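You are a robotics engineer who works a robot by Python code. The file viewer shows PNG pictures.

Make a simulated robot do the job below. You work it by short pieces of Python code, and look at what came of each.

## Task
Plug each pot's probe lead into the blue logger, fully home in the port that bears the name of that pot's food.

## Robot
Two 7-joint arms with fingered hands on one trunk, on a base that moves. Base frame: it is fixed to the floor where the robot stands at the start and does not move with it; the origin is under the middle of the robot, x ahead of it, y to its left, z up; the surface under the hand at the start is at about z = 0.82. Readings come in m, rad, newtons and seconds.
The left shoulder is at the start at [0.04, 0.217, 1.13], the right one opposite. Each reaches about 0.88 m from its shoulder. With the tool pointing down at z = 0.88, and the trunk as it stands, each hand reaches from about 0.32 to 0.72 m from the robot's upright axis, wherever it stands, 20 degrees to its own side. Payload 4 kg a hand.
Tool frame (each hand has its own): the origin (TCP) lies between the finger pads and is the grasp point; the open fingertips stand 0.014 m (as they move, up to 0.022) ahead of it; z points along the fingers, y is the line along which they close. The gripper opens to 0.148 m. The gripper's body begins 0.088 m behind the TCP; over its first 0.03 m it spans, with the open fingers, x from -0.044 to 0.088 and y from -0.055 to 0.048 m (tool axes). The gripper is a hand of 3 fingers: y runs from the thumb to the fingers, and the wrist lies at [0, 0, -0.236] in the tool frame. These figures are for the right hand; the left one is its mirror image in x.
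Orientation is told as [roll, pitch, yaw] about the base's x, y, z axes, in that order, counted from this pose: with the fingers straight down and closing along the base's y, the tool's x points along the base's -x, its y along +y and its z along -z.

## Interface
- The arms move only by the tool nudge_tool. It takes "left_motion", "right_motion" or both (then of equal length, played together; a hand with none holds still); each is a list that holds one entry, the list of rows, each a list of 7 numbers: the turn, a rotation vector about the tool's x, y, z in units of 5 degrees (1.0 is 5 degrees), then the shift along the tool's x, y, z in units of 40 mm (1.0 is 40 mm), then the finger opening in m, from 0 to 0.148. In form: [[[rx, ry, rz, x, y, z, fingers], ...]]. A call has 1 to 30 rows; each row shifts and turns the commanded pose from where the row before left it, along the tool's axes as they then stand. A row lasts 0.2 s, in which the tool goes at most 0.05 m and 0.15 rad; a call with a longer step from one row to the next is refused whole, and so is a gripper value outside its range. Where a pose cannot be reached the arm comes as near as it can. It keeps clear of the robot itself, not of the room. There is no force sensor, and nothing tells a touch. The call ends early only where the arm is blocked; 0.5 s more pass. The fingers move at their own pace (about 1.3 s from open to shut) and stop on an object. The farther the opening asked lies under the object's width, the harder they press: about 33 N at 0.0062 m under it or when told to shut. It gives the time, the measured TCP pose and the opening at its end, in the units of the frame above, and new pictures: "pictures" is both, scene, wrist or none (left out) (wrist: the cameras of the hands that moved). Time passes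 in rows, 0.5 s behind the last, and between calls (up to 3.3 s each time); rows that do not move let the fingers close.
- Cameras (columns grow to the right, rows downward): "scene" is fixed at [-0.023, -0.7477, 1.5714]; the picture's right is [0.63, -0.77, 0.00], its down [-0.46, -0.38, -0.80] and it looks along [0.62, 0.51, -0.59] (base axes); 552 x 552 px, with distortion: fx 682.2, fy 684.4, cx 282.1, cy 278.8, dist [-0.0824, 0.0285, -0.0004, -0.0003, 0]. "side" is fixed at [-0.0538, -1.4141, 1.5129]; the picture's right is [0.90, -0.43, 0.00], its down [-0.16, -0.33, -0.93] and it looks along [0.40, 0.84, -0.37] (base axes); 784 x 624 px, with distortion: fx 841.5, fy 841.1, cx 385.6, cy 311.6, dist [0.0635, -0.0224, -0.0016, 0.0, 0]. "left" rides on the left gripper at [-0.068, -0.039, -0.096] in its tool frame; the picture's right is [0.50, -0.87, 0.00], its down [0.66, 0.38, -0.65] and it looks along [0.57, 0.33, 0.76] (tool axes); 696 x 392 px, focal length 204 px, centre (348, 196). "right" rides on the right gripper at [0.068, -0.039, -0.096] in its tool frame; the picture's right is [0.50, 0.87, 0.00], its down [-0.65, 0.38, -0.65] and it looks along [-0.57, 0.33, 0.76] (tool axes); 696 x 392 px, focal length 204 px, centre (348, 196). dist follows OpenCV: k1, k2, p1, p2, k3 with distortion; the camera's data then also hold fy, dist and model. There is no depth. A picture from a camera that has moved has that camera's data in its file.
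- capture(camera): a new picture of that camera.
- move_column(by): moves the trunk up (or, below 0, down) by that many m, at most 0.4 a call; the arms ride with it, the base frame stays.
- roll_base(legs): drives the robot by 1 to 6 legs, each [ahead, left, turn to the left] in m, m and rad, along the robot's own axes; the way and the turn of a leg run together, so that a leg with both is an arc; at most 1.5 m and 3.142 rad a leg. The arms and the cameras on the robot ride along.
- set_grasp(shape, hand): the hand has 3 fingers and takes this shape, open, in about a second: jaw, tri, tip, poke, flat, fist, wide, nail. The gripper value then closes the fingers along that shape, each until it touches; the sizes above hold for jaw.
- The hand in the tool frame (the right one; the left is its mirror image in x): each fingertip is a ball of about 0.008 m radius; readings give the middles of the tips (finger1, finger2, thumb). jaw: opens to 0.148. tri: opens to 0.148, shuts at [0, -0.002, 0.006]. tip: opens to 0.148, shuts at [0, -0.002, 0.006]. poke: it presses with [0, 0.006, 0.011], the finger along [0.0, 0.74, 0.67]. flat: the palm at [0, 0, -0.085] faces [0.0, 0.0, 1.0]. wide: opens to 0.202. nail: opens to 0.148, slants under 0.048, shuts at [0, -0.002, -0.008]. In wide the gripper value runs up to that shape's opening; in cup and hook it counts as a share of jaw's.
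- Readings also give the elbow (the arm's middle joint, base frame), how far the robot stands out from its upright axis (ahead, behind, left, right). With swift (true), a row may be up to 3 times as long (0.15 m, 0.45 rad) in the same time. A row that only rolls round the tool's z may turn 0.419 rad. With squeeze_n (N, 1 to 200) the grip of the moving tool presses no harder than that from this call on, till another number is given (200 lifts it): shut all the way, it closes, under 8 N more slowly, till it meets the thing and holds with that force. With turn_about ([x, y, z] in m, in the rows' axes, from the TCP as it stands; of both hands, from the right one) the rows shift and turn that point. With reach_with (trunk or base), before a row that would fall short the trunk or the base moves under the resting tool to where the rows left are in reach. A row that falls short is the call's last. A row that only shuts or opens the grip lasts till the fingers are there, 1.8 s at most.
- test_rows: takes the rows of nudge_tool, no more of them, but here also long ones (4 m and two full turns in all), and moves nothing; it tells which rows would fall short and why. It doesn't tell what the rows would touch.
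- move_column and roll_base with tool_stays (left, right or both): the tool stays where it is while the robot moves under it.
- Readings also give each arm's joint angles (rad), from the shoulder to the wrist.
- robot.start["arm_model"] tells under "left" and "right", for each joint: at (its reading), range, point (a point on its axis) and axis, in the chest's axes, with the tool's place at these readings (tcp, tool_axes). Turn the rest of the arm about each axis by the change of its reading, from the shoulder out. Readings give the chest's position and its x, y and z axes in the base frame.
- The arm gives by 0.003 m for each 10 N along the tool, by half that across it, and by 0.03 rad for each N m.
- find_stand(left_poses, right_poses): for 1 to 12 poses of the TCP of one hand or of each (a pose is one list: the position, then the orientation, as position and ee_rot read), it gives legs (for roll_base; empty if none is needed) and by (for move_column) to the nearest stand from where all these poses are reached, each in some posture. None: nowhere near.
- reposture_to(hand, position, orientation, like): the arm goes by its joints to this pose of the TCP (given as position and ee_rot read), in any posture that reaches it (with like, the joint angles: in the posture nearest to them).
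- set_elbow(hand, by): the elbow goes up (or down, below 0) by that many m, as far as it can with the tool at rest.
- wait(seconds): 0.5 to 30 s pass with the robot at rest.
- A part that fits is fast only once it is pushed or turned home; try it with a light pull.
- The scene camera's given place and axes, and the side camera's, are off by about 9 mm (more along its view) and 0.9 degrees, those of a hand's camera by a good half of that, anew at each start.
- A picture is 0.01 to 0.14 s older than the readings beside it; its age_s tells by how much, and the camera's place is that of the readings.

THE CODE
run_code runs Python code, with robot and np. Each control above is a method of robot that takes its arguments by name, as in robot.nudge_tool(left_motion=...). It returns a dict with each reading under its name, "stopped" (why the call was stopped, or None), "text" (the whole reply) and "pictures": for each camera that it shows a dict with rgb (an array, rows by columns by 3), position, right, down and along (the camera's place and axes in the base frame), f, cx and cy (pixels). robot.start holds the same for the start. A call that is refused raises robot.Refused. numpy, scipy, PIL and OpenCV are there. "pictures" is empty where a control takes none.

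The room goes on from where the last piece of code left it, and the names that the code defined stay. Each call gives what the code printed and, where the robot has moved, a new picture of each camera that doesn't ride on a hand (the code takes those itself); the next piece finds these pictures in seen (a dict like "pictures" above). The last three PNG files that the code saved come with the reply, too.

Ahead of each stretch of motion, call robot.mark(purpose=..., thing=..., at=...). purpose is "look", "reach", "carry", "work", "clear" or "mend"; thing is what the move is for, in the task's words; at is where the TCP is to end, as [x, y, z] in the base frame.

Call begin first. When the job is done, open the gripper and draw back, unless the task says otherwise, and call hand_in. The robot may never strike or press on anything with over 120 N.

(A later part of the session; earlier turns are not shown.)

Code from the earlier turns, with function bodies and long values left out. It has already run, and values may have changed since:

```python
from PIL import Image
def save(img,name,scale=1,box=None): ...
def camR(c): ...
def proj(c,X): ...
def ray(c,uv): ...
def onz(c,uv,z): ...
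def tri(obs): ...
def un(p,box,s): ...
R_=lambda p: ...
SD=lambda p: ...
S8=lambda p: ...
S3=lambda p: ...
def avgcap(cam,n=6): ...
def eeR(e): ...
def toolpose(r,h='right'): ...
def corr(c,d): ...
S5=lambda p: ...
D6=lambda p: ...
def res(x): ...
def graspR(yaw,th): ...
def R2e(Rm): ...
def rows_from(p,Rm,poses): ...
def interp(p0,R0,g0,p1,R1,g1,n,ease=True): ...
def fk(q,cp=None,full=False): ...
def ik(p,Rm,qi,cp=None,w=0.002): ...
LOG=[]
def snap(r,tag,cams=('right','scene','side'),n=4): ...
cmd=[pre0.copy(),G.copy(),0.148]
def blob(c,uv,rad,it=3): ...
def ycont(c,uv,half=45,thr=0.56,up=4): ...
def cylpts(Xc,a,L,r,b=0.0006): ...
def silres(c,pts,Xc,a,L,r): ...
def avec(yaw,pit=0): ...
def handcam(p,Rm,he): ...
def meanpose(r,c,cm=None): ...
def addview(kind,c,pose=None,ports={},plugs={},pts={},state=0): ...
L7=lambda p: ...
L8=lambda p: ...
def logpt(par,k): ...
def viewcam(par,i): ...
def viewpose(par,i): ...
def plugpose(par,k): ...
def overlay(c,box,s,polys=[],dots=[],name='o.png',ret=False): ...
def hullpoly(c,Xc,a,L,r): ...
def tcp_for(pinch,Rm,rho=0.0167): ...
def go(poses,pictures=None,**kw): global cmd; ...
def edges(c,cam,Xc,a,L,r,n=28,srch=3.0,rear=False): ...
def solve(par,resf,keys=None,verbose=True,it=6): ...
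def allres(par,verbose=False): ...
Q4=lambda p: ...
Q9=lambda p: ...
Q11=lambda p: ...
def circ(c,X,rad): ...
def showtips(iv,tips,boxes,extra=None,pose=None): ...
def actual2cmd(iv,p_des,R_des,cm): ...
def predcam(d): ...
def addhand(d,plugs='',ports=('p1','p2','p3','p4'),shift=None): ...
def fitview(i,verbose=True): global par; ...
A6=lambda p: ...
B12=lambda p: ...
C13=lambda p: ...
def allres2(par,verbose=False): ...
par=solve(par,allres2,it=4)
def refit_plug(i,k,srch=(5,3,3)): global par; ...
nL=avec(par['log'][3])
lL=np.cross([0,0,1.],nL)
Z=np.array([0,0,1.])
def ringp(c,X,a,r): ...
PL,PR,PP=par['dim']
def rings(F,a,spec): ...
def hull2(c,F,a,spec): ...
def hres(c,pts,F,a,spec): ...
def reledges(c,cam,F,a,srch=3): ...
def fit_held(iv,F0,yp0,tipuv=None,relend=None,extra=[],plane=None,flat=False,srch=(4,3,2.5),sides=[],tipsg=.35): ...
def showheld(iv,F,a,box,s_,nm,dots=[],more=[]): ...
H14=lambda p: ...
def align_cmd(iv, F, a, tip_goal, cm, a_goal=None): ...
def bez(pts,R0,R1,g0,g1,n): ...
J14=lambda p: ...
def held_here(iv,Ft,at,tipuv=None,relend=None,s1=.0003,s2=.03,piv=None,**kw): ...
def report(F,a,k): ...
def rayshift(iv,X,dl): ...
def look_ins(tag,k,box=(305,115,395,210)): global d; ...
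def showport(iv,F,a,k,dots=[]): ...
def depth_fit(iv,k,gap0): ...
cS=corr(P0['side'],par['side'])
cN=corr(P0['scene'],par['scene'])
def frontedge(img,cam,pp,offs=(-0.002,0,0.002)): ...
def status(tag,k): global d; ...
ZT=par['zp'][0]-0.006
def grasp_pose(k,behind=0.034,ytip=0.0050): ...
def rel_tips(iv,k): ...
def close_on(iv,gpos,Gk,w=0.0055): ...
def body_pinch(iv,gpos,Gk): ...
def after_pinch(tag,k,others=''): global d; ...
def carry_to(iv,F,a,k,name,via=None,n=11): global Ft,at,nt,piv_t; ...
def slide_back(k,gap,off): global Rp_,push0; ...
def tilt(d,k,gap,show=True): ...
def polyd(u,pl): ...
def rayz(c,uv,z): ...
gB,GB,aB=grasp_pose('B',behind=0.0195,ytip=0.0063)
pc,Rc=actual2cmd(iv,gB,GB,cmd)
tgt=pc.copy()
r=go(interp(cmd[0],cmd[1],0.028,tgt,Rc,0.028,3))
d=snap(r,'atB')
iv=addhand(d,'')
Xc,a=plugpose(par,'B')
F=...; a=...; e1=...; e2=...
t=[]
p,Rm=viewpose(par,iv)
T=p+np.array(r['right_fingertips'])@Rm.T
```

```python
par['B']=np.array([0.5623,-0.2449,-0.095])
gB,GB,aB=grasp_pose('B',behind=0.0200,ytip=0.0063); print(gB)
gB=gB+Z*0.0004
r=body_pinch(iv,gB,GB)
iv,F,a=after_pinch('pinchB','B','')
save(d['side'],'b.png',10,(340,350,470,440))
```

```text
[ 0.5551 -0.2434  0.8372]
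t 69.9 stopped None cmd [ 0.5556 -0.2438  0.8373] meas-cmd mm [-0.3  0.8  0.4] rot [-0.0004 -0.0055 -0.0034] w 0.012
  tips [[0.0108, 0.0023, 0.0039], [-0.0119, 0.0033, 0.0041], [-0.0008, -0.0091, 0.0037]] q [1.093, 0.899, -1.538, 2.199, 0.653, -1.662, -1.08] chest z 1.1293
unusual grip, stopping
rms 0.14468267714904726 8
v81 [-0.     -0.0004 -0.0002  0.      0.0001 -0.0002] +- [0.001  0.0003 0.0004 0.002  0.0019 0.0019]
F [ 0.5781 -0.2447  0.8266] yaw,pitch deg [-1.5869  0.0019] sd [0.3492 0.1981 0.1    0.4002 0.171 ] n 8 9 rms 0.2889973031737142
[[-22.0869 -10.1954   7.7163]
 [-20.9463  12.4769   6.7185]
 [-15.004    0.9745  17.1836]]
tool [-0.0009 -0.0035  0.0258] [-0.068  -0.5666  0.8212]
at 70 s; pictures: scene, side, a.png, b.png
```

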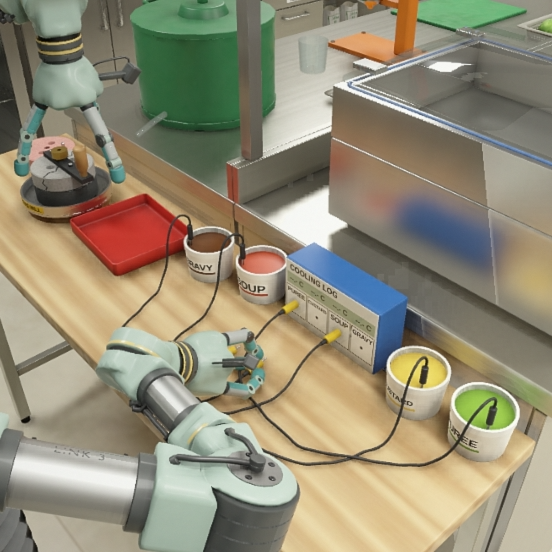

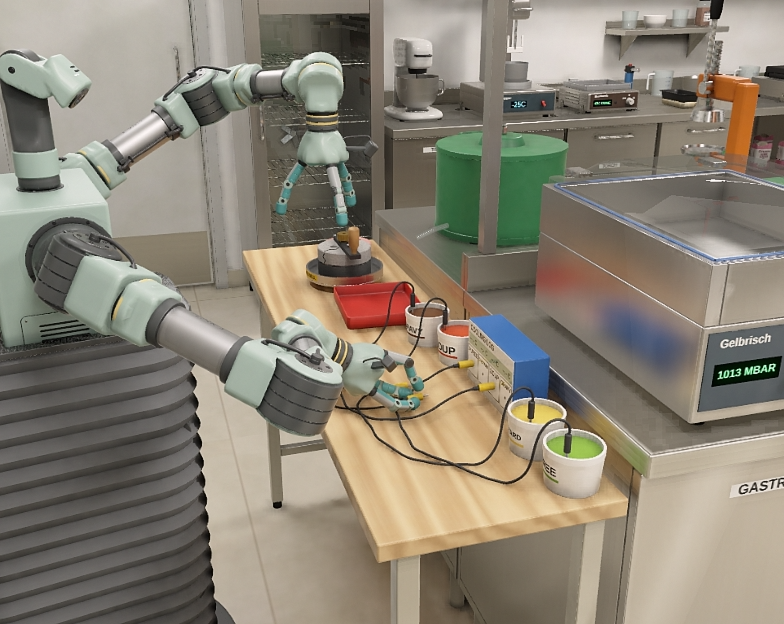

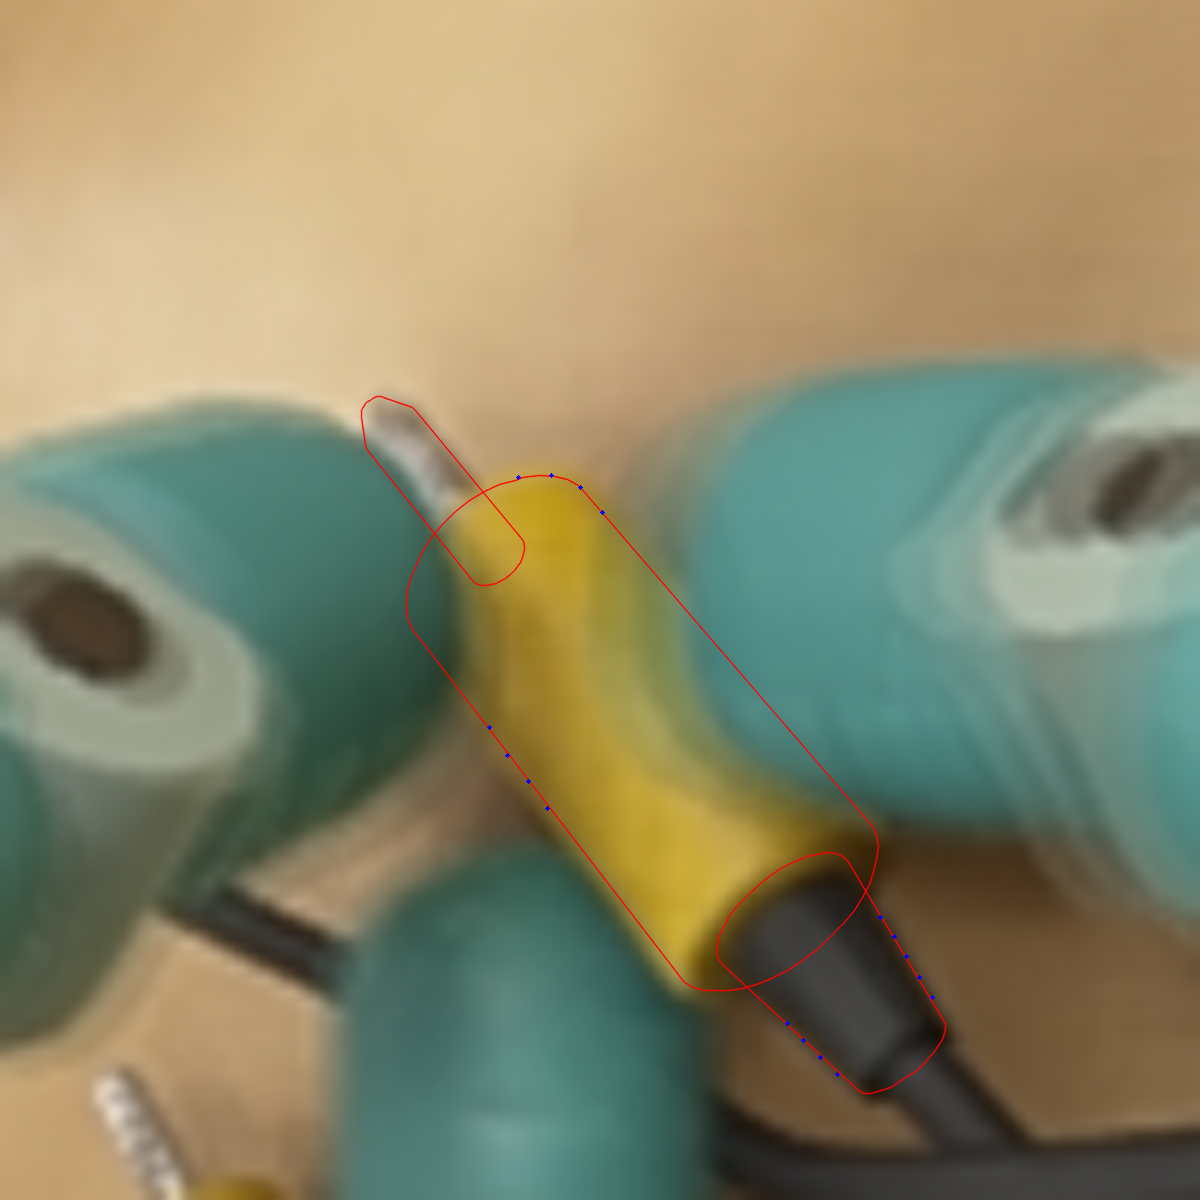

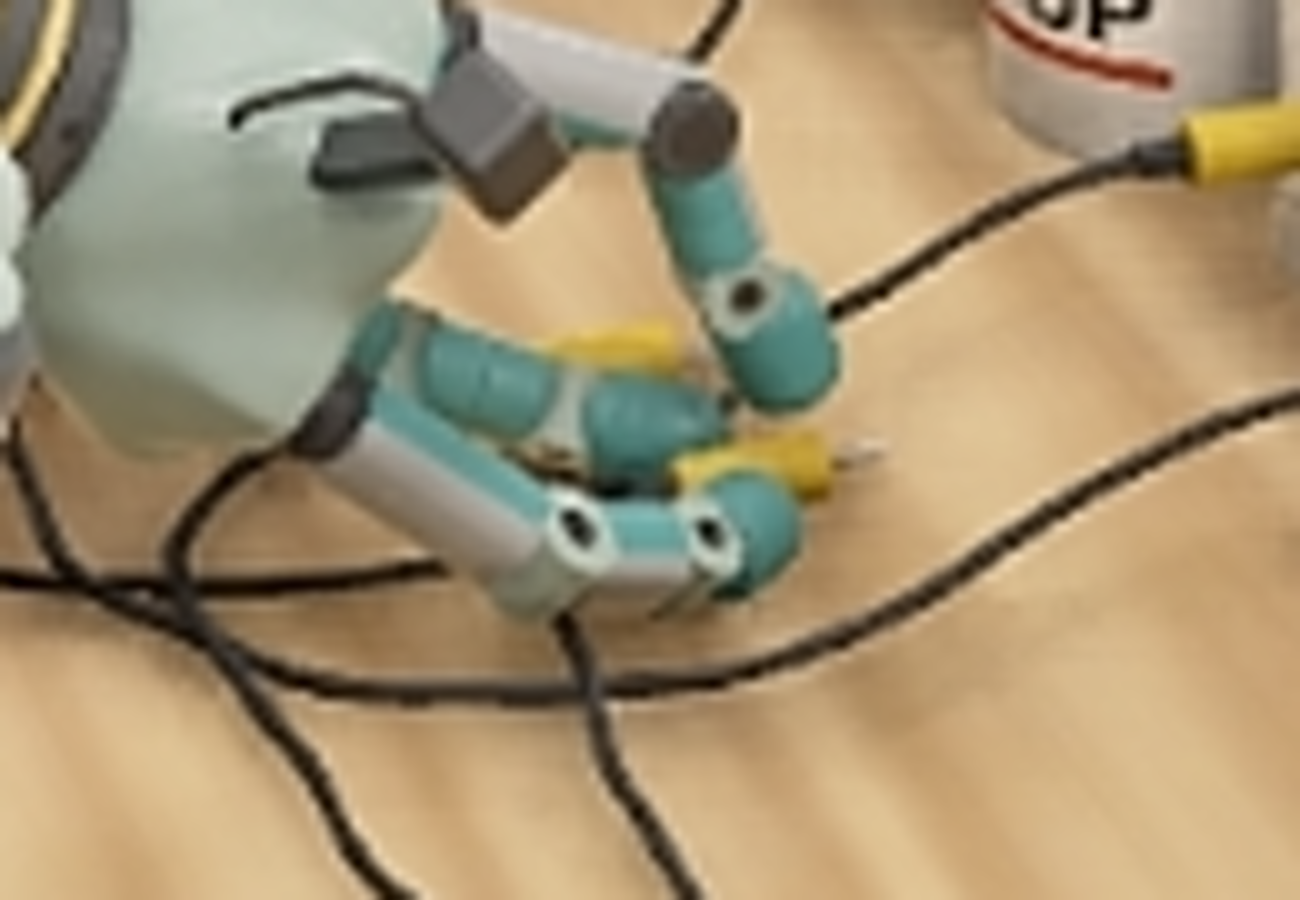

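```python
rr=robot.capture(camera='right'); print({k:v for k,v in rr.items() if k not in('pictures','text')})
im=avgcap('right',4); save(im,'a.png',12,(300,110,400,210))
for dd in LOG:
    print(dd['tag'],dd['r'].get('right_grip_width'),dd['r'].get('right_fingertips'),dd['cmd'][0] if 'cmd' in dd else None)
```

```text
{'stopped': None, 'taken': ''}
pre0 0.1479 [[0.071, 0.0408, 0.0069], [-0.0711, 0.0411, 0.0065], [0.0006, -0.0821, 0.0054]] [ 0.505 -0.36   0.945]
preC 0.0334 [[0.0143, 0.0082, 0.0034], [-0.014, 0.0079, 0.0036], [0.0003, -0.0242, 0.0039]] [ 0.5353 -0.3037  0.8613]
preC2 0.0272 [[0.0174, 0.0102, 0.0044], [-0.0172, 0.0094, 0.0046], [0.0, -0.0216, 0.0056]] [ 0.5353 -0.3037  0.8613]
preC3 0.0272 [[0.0174, 0.0102, 0.0044], [-0.0172, 0.0094, 0.0046], [0.0, -0.0216, 0.0056]] [ 0.5353 -0.3037  0.8613]
atC 0.028 [[0.0176, 0.0092, 0.0051], [-0.0183, 0.009, 0.005], [0.0, -0.0216, 0.0056]] [ 0.565  -0.3043  0.8374]
atC2 0.028 [[0.0176, 0.0092, 0.0051], [-0.0183, 0.009, 0.005], [0.0, -0.0216, 0.0056]] [ 0.565  -0.3043  0.8374]
gripC 0.0044 [[0.0107, 0.0015, 0.0076], [-0.011, 0.0047, 0.0047], [-0.0002, -0.007, 0.0054]] [ 0.562  -0.3068  0.8379]
gripC2 0.004 [[0.0094, 0.0004, 0.0064], [-0.0102, 0.0008, 0.004], [0.0003, -0.0014, 0.0019]] [ 0.562  -0.3068  0.8379]
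reopenC 0.0287 [[0.0182, 0.0094, 0.0052], [-0.019, 0.0087, 0.006], [0.0001, -0.0214, 0.0059]] [ 0.562  -0.3068  0.8394]
grip2C 0.0121 [[0.0132, 0.0066, 0.0059], [-0.0142, 0.0061, 0.0062], [-0.0002, -0.014, 0.0063]] [ 0.5599 -0.3069  0.8369]
grip3C 0.0107 [[0.0123, 0.0065, 0.0055], [-0.0119, 0.0058, 0.006], [0.0, -0.014, 0.0063]] [ 0.5599 -0.3069  0.8359]
liftC 0.0108 [[0.0125, 0.0073, 0.0062], [-0.0118, 0.0072, 0.0064], [0.0, -0.014, 0.0063]] [ 0.5973 -0.3137  0.8719]
preinsC 0.0107 [[0.0115, 0.0068, 0.0054], [-0.0118, 0.0072, 0.0064], [0.0, -0.014, 0.0063]] [ 0.6493 -0.2163  0.8711]
ins1C 0.0105 [[0.0115, 0.0068, 0.0054], [-0.0115, 0.0066, 0.0066], [0.0, -0.014, 0.0063]] [ 0.6609 -0.2178  0.8705]
ins2C 0.0112 [[0.0121, 0.0068, 0.0054], [-0.0115, 0.0066, 0.0066], [0.0, -0.014, 0.0063]] [ 0.6727 -0.2198  0.8705]
ins3C 0.0098 [[0.0113, 0.0044, 0.005], [-0.0104, 0.0058, 0.0059], [0.0002, -0.0124, 0.0059]] [ 0.6767 -0.2204  0.8705]
backC 0.0223 [[0.0159, 0.0102, 0.006], [-0.0159, 0.0094, 0.0061], [-0.0004, -0.0186, 0.0054]] [ 0.6535 -0.2166  0.8682]
push1C 0.009 [[0.0084, 0.009, 0.0044], [-0.0123, 0.0072, 0.0069], [-0.0002, -0.0121, 0.0062]] [ 0.6645 -0.2192  0.8679]
reseatC 0.0042 [[0.0093, 0.0044, 0.0057], [-0.0097, 0.0069, 0.007], [-0.0006, -0.0101, 0.0061]] [ 0.6545 -0.2185  0.8679]
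push2C 0.0061 [[0.0103, 0.0085, 0.0063], [-0.0096, 0.0074, 0.0062], [-0.0006, -0.0101, 0.0061]] [ 0.6699 -0.2203  0.8674]
sweep1C 0.0035 [[0.0102, 0.0034, 0.0069], [-0.0105, 0.0033, 0.0062], [-0.0006, -0.0101, 0.0061]] [ 0.6689 -0.2202  0.8709]
pullC 0.0038 [[0.0094, 0.0028, 0.0058], [-0.0086, 0.0021, 0.0056], [-0.0001, -0.0113, 0.0057]] [ 0.6576 -0.2183  0.8679]
atD 0.0204 [[0.0154, 0.0087, 0.0048], [-0.0162, 0.0082, 0.0061], [-0.0001, -0.0179, 0.0058]] [ 0.5389 -0.3635  0.8402]
gripD 0.0144 [[0.008, 0.0025, 0.0018], [-0.008, 0.0019, 0.0019], [-0.0007, -0.0048, 0.0012]] [ 0.54   -0.3628  0.8355]
gripD2 0.0144 [[0.008, 0.0025, 0.0018], [-0.008, 0.0019, 0.0019], [-0.0007, -0.0048, 0.0012]] [ 0.54   -0.3628  0.8355]
atD2 0.0279 [[0.0189, 0.0096, 0.0062], [-0.019, 0.0095, 0.0061], [-0.0001, -0.0224, 0.0062]] [ 0.5568 -0.3645  0.8393]
grip2D 0.0103 [[0.0133, 0.0057, 0.0076], [-0.0136, 0.007, 0.0069], [0.0002, -0.0139, 0.0058]] [ 0.5561 -0.3652  0.8359]
preinsD 0.0118 [[0.0115, 0.0054, 0.0063], [-0.0124, 0.0056, 0.0068], [-0.0001, -0.0123, 0.0062]] [ 0.6344 -0.3117  0.8711]
ins1D 0.0117 [[0.0117, 0.0083, 0.0051], [-0.012, 0.0071, 0.0058], [-0.0001, -0.0123, 0.0062]] [ 0.6538 -0.3147  0.8717]
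sleeveD 0.0151 [[0.0085, 0.0024, 0.0023], [-0.0064, 0.0032, 0.0024], [-0.0001, -0.0055, 0.0001]] [ 0.6362 -0.3116  0.8674]
sleeveD2 0.0089 [[0.0077, 0.0041, 0.0038], [-0.0077, 0.0044, 0.0029], [-0.0004, -0.0075, 0.0038]] [ 0.6362 -0.3116  0.8674]
push1D 0.0091 [[0.0096, 0.007, 0.0046], [-0.009, 0.0065, 0.0052], [0.0002, -0.0063, 0.0029]] [ 0.651  -0.314   0.8704]
push2D 0.0089 [[0.0096, 0.007, 0.0046], [-0.009, 0.0065, 0.0052], [0.0002, -0.0063, 0.0029]] [ 0.6515 -0.3141  0.8734]
pullD 0.0063 [[0.0094, 0.0031, 0.0046], [-0.0077, 0.0023, 0.0041], [0.0004, -0.0085, 0.0045]] [ 0.6414 -0.3125  0.8679]
preB 0.0266 [[0.0185, 0.0108, 0.0066], [-0.0189, 0.0116, 0.0061], [0.0004, -0.022, 0.007]] [ 0.5536 -0.2446  0.8588]
atB 0.0268 [[0.0185, 0.0108, 0.0066], [-0.0195, 0.0087, 0.0058], [0.0004, -0.022, 0.007]] [ 0.5559 -0.2446  0.8402]
pinchB 0.012 [[0.0108, 0.0023, 0.0039], [-0.0119, 0.0033, 0.0041], [-0.0008, -0.0091, 0.0037]] [ 0.5556 -0.2438  0.8373]
at 70 s; pictures: a.png
```

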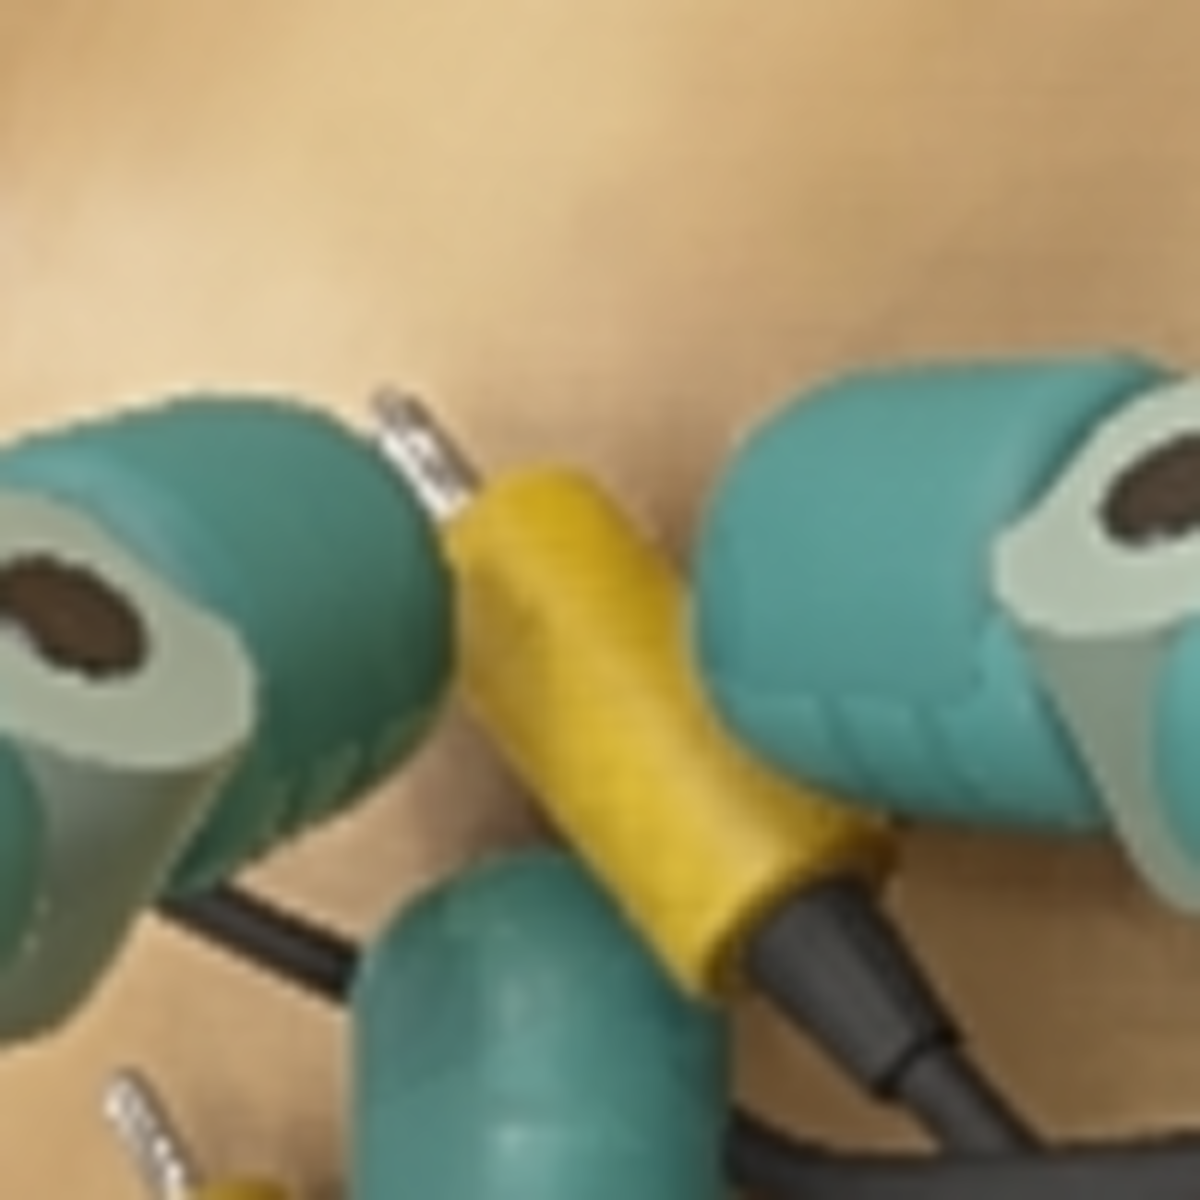

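```python
r=robot.wait(seconds=0.5); print(r['right_grip_width'],r['right_fingertips'])
iv,F,a=after_pinch('pinchB2','B','')
save(d['side'],'b.png',10,(340,350,470,440))
```

```text
0.0141 [[0.0142, 0.0093, 0.0055], [-0.0126, 0.0075, 0.0061], [0.0, -0.0145, 0.0057]]
rms 0.08013657604074333 8
v82 [-0.0001  0.0001 -0.0002  0.      0.0001  0.    ] +- [0.0009 0.0003 0.0004 0.002  0.0019 0.0019]
F [ 0.5786 -0.245   0.8266] yaw,pitch deg [-1.8737  0.0037] sd [0.3985 0.1762 0.1037 0.402  0.171 ] n 12 8 rms 0.5457504605183012
[[-24.7143 -13.5038   2.0441]
 [-21.4936  13.1475   3.1297]
 [-10.1783  -0.1618  21.5082]]
tool [-0.0009 -0.0025  0.0263] [-0.0638 -0.5658  0.8221]
at 71 s; pictures: scene, side, a.png, b.png
```

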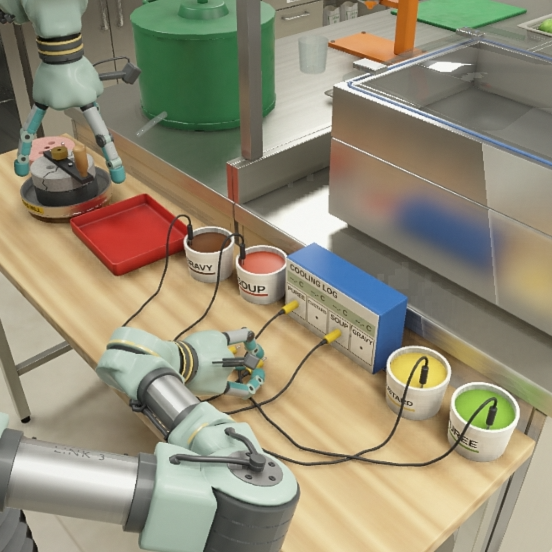

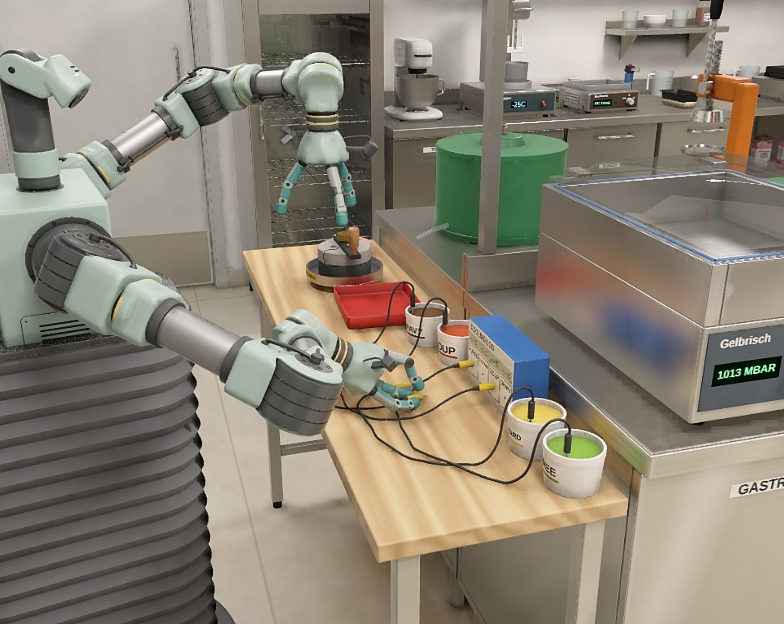

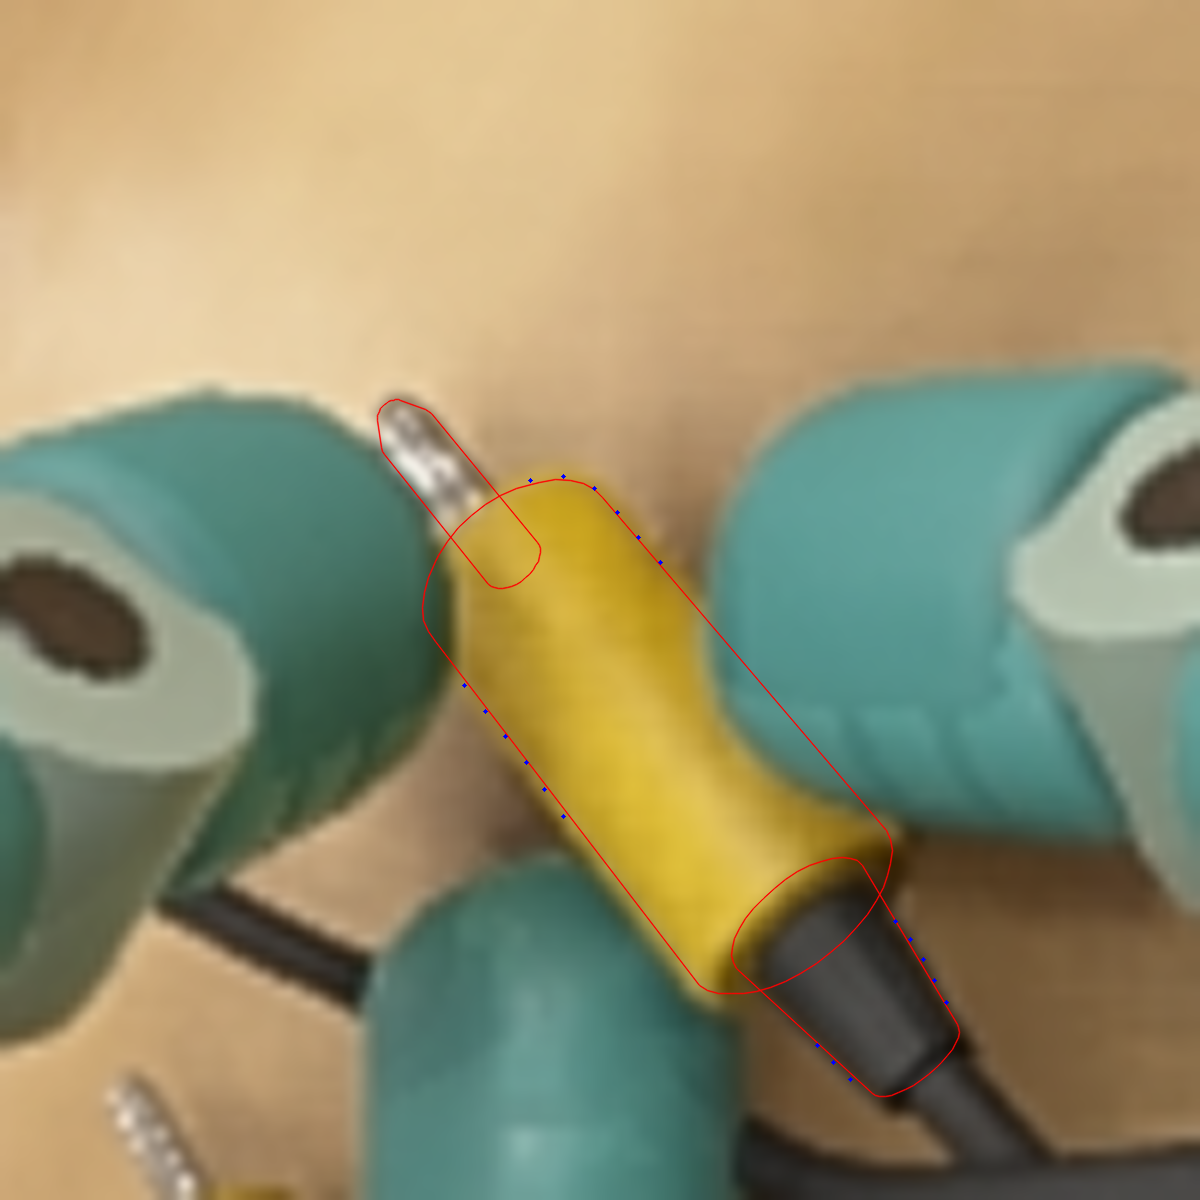

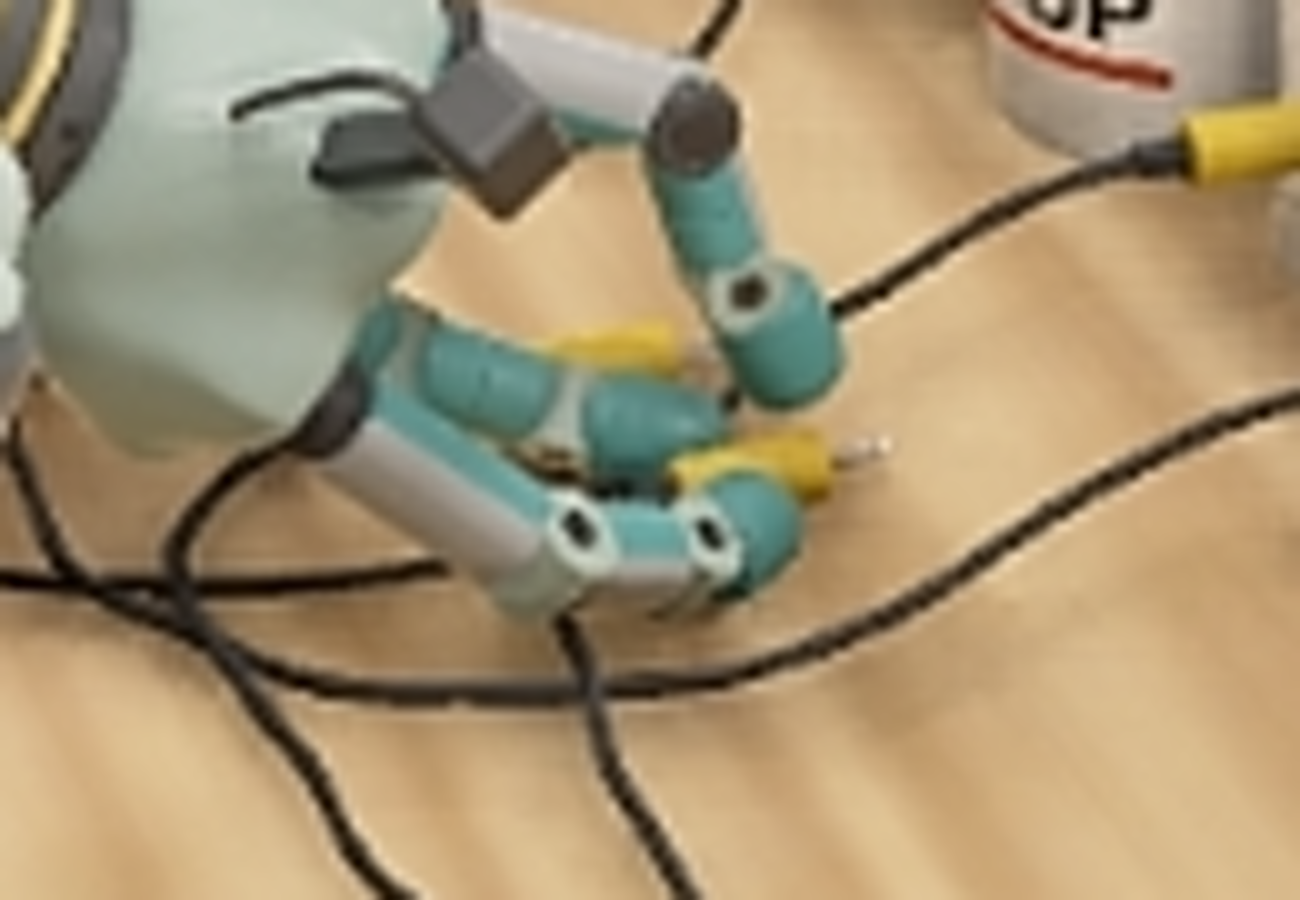

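```python
r=go([(cmd[0]-Z*0.0008,cmd[1],0.0105)]*3)
iv,F,a=after_pinch('pinchB3','B','')
print(d['right']['sd'])
```

```text
t 72.0 stopped None cmd [ 0.5556 -0.2438  0.8365] meas-cmd mm [-0.1 -0.4  2.6] rot [ 0.0024 -0.0068 -0.0054] w 0.0091
  tips [[0.012, 0.0069, 0.0077], [-0.0129, 0.0057, 0.0054], [0.0003, -0.0128, 0.0056]] q [1.093, 0.899, -1.536, 2.201, 0.653, -1.662, -1.08] chest z 1.1287
rms 0.2733999380505689 8
v83 [ 0.0001 -0.0007 -0.0001  0.0001  0.0001 -0.0003] +- [0.001  0.0003 0.0004 0.002  0.0019 0.002 ]
F [ 0.5782 -0.2466  0.8266] yaw,pitch deg [-5.3325 -0.0017] sd [0.3423 0.2004 0.1    0.4185 0.171 ] n 9 9 rms 0.37920595417244307
[[-20.9054 -11.4372   2.0694]
 [-22.0311  13.4698   4.3306]
 [-11.4296   0.2505  19.4759]]
tool [ 0.0005 -0.0032  0.0261] [-0.0036 -0.5667  0.8239]
5.843141179457789
at 72 s; pictures: scene, side, a.png
```

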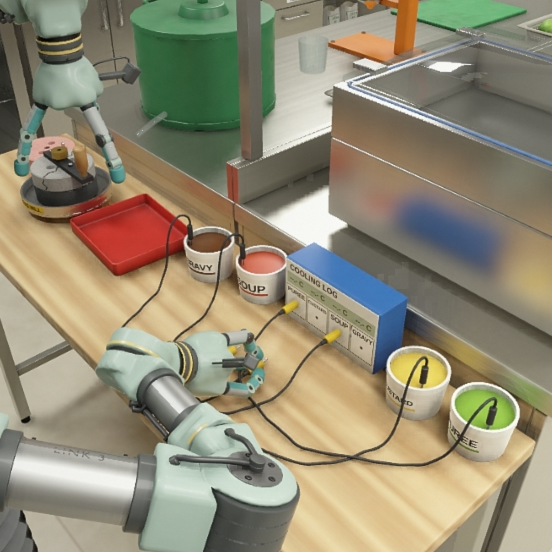

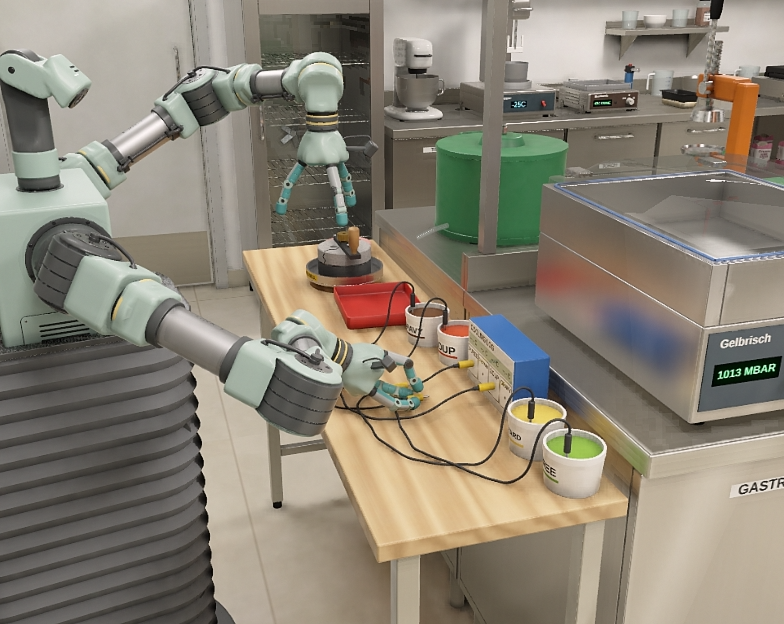

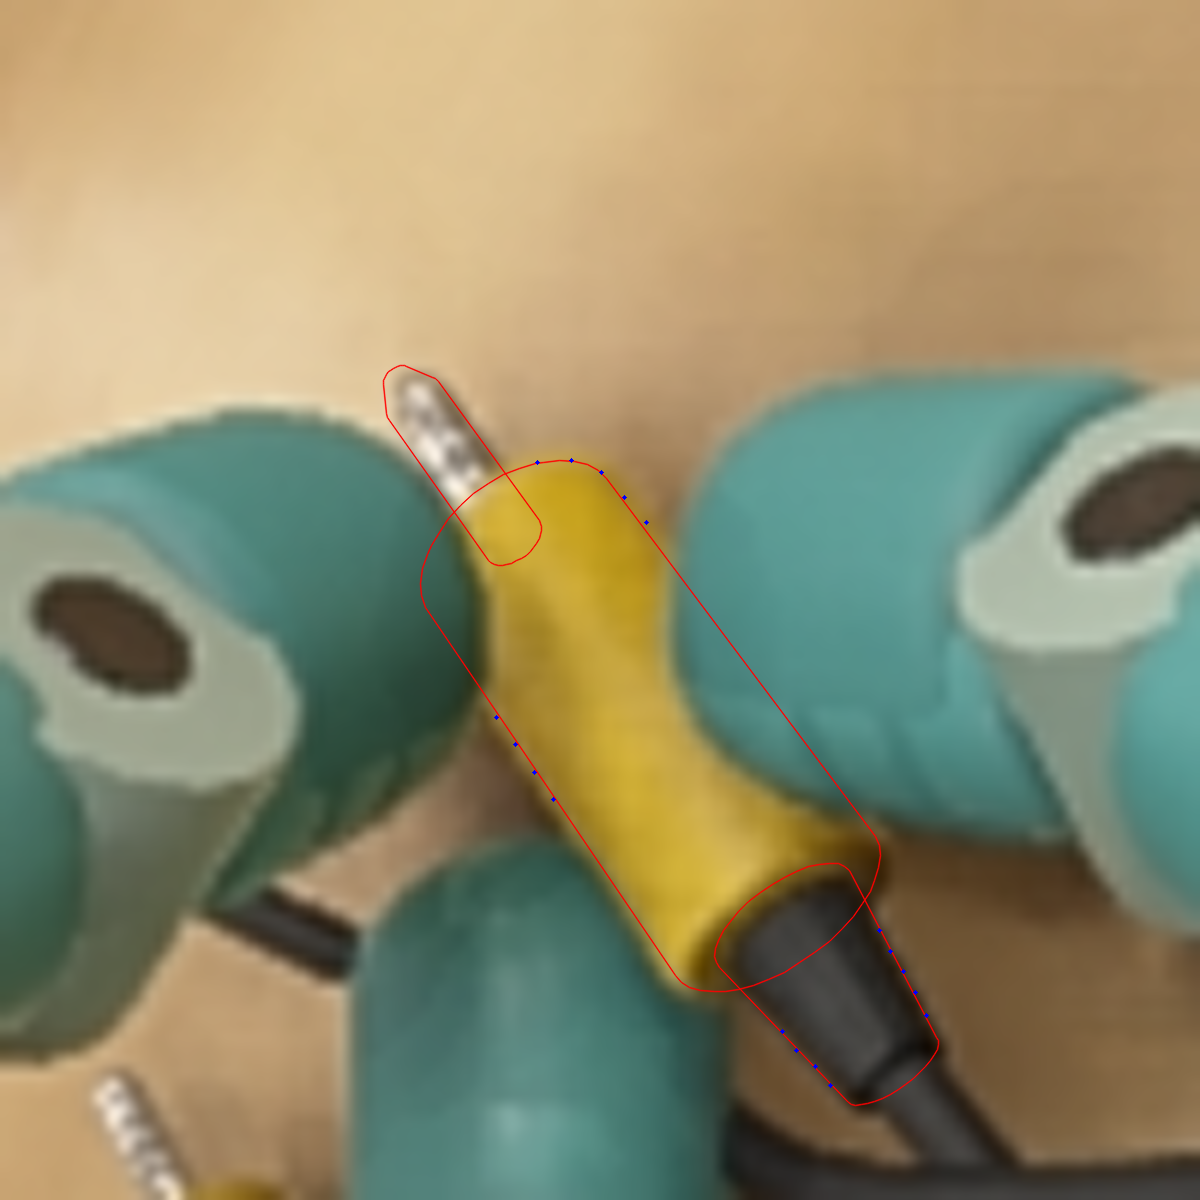

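```python
p,Rm=viewpose(par,iv); F0=F-a*0.0004
Ft=Rm.T@(F0-p); at=Rm.T@a; piv_t=Rm.T@(F0-a*0.0215-p); nt=Rm.T@np.cross(Z,a)
pp=logpt(par,'p4')
robot.mark(purpose='carry',thing='gravy probe lead plug',at=(pp-nL*0.044+Z*0.012).tolist())
c0=cmd[0].copy(); g=cmd[2]; R0=cmd[1].copy()
r=go([(c0+Z*0.005,R0,g),(c0+Z*0.010+a*0.003,R0,g),(c0+Z*0.015+a*0.011-lL*0.001,R0,g),(c0+Z*0.020+a*0.022-lL*0.004,R0,g),(c0+Z*0.024+a*0.030-lL*0.008,R0,g)])
d=snap(r,'liftB'); d['cmd']=(cmd[0].copy(),cmd[1].copy()); iv=addhand(d,'')
F,a,e1,e2=held_here(iv,Ft,at,s2=.03,srch=(7,4,3))
showheld(iv,F,a,(300,110,400,210),12,'a.png',[e1,e2]); save(d['side'],'b.png',8,(340,330,500,450))
```

```text
t 73.6 stopped None cmd [ 0.5842 -0.2544  0.8605] meas-cmd mm [-1.7  0.5 -0.6] rot [ 0.0016 -0.0057 -0.0024] w 0.0094
  tips [[0.0109, 0.006, 0.0062], [-0.0124, 0.0076, 0.0052], [0.0003, -0.0128, 0.0056]] q [1.162, 0.908, -1.511, 2.136, 0.716, -1.581, -1.169] chest z 1.1276
rms 0.2416133328783948 8
v84 [ 0.     -0.0006 -0.0002  0.      0.0001 -0.0002] +- [0.0009 0.0003 0.0005 0.002  0.002  0.002 ]
Traceback (most recent call last):
  File "code69", line 8, in <module>
    F,a,e1,e2=held_here(iv,Ft,at,s2=.03,srch=(7,4,3))
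              ~~~~~~~~~^^^^^^^^^^^^^^^^^^^^^^^^^^^^^^
  File "code31", line 8, in held_here
    F,a,yp,e1,e2=fit_held(iv,p+Rm@Ft,[np.arctan2(a[1],a[0]),np.arcsin(a[2])],tipuv=tipuv,relend=relend,plane=(p+Rm@piv,Rm@nt,s1,s2),**kw)
                 ~~~~~~~~^^^^^^^^^^^^^^^^^^^^^^^^^^^^^^^^^^^^^^^^^^^^^^^^^^^^^^^^^^^^^^^^^^^^^^^^^^^^^^^^^^^^^^^^^^^^^^^^^^^^^^^^^^^^^^^^
  File "code29", line 43, in fit_held
    cov=np.linalg.inv(s.jac.T@s.jac); a=avec(*x[3:])
numpy.linalg.LinAlgError: Singular matrix
at 74 s; pictures: scene, side
```

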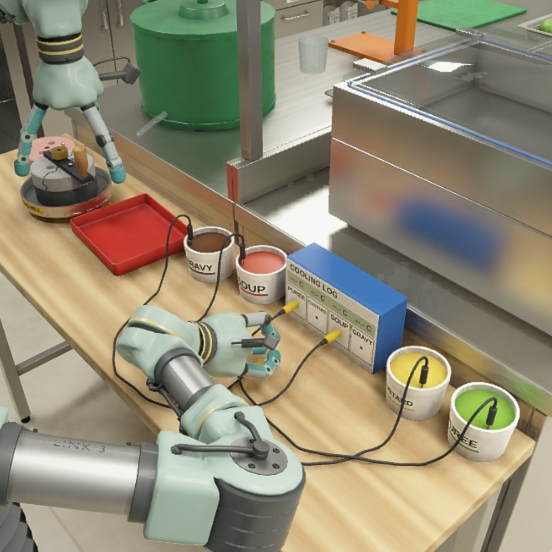

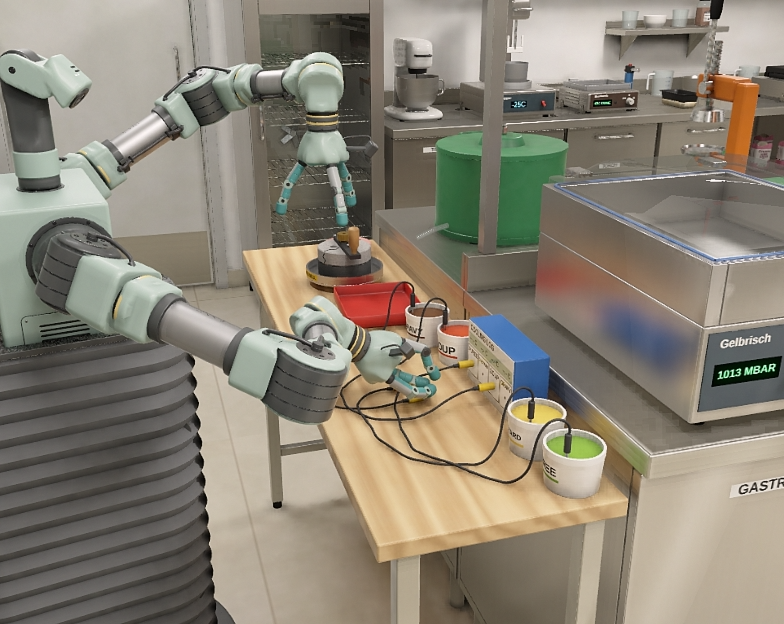

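```python
save(d['right'],'a.png',4,(230,80,470,290)); save(d['side'],'b.png',9,(340,340,490,440)); save(d['scene'],'c.png',9,(200,310,320,420))
```

```text
at 74 s; pictures: a.png, b.png, c.png
```

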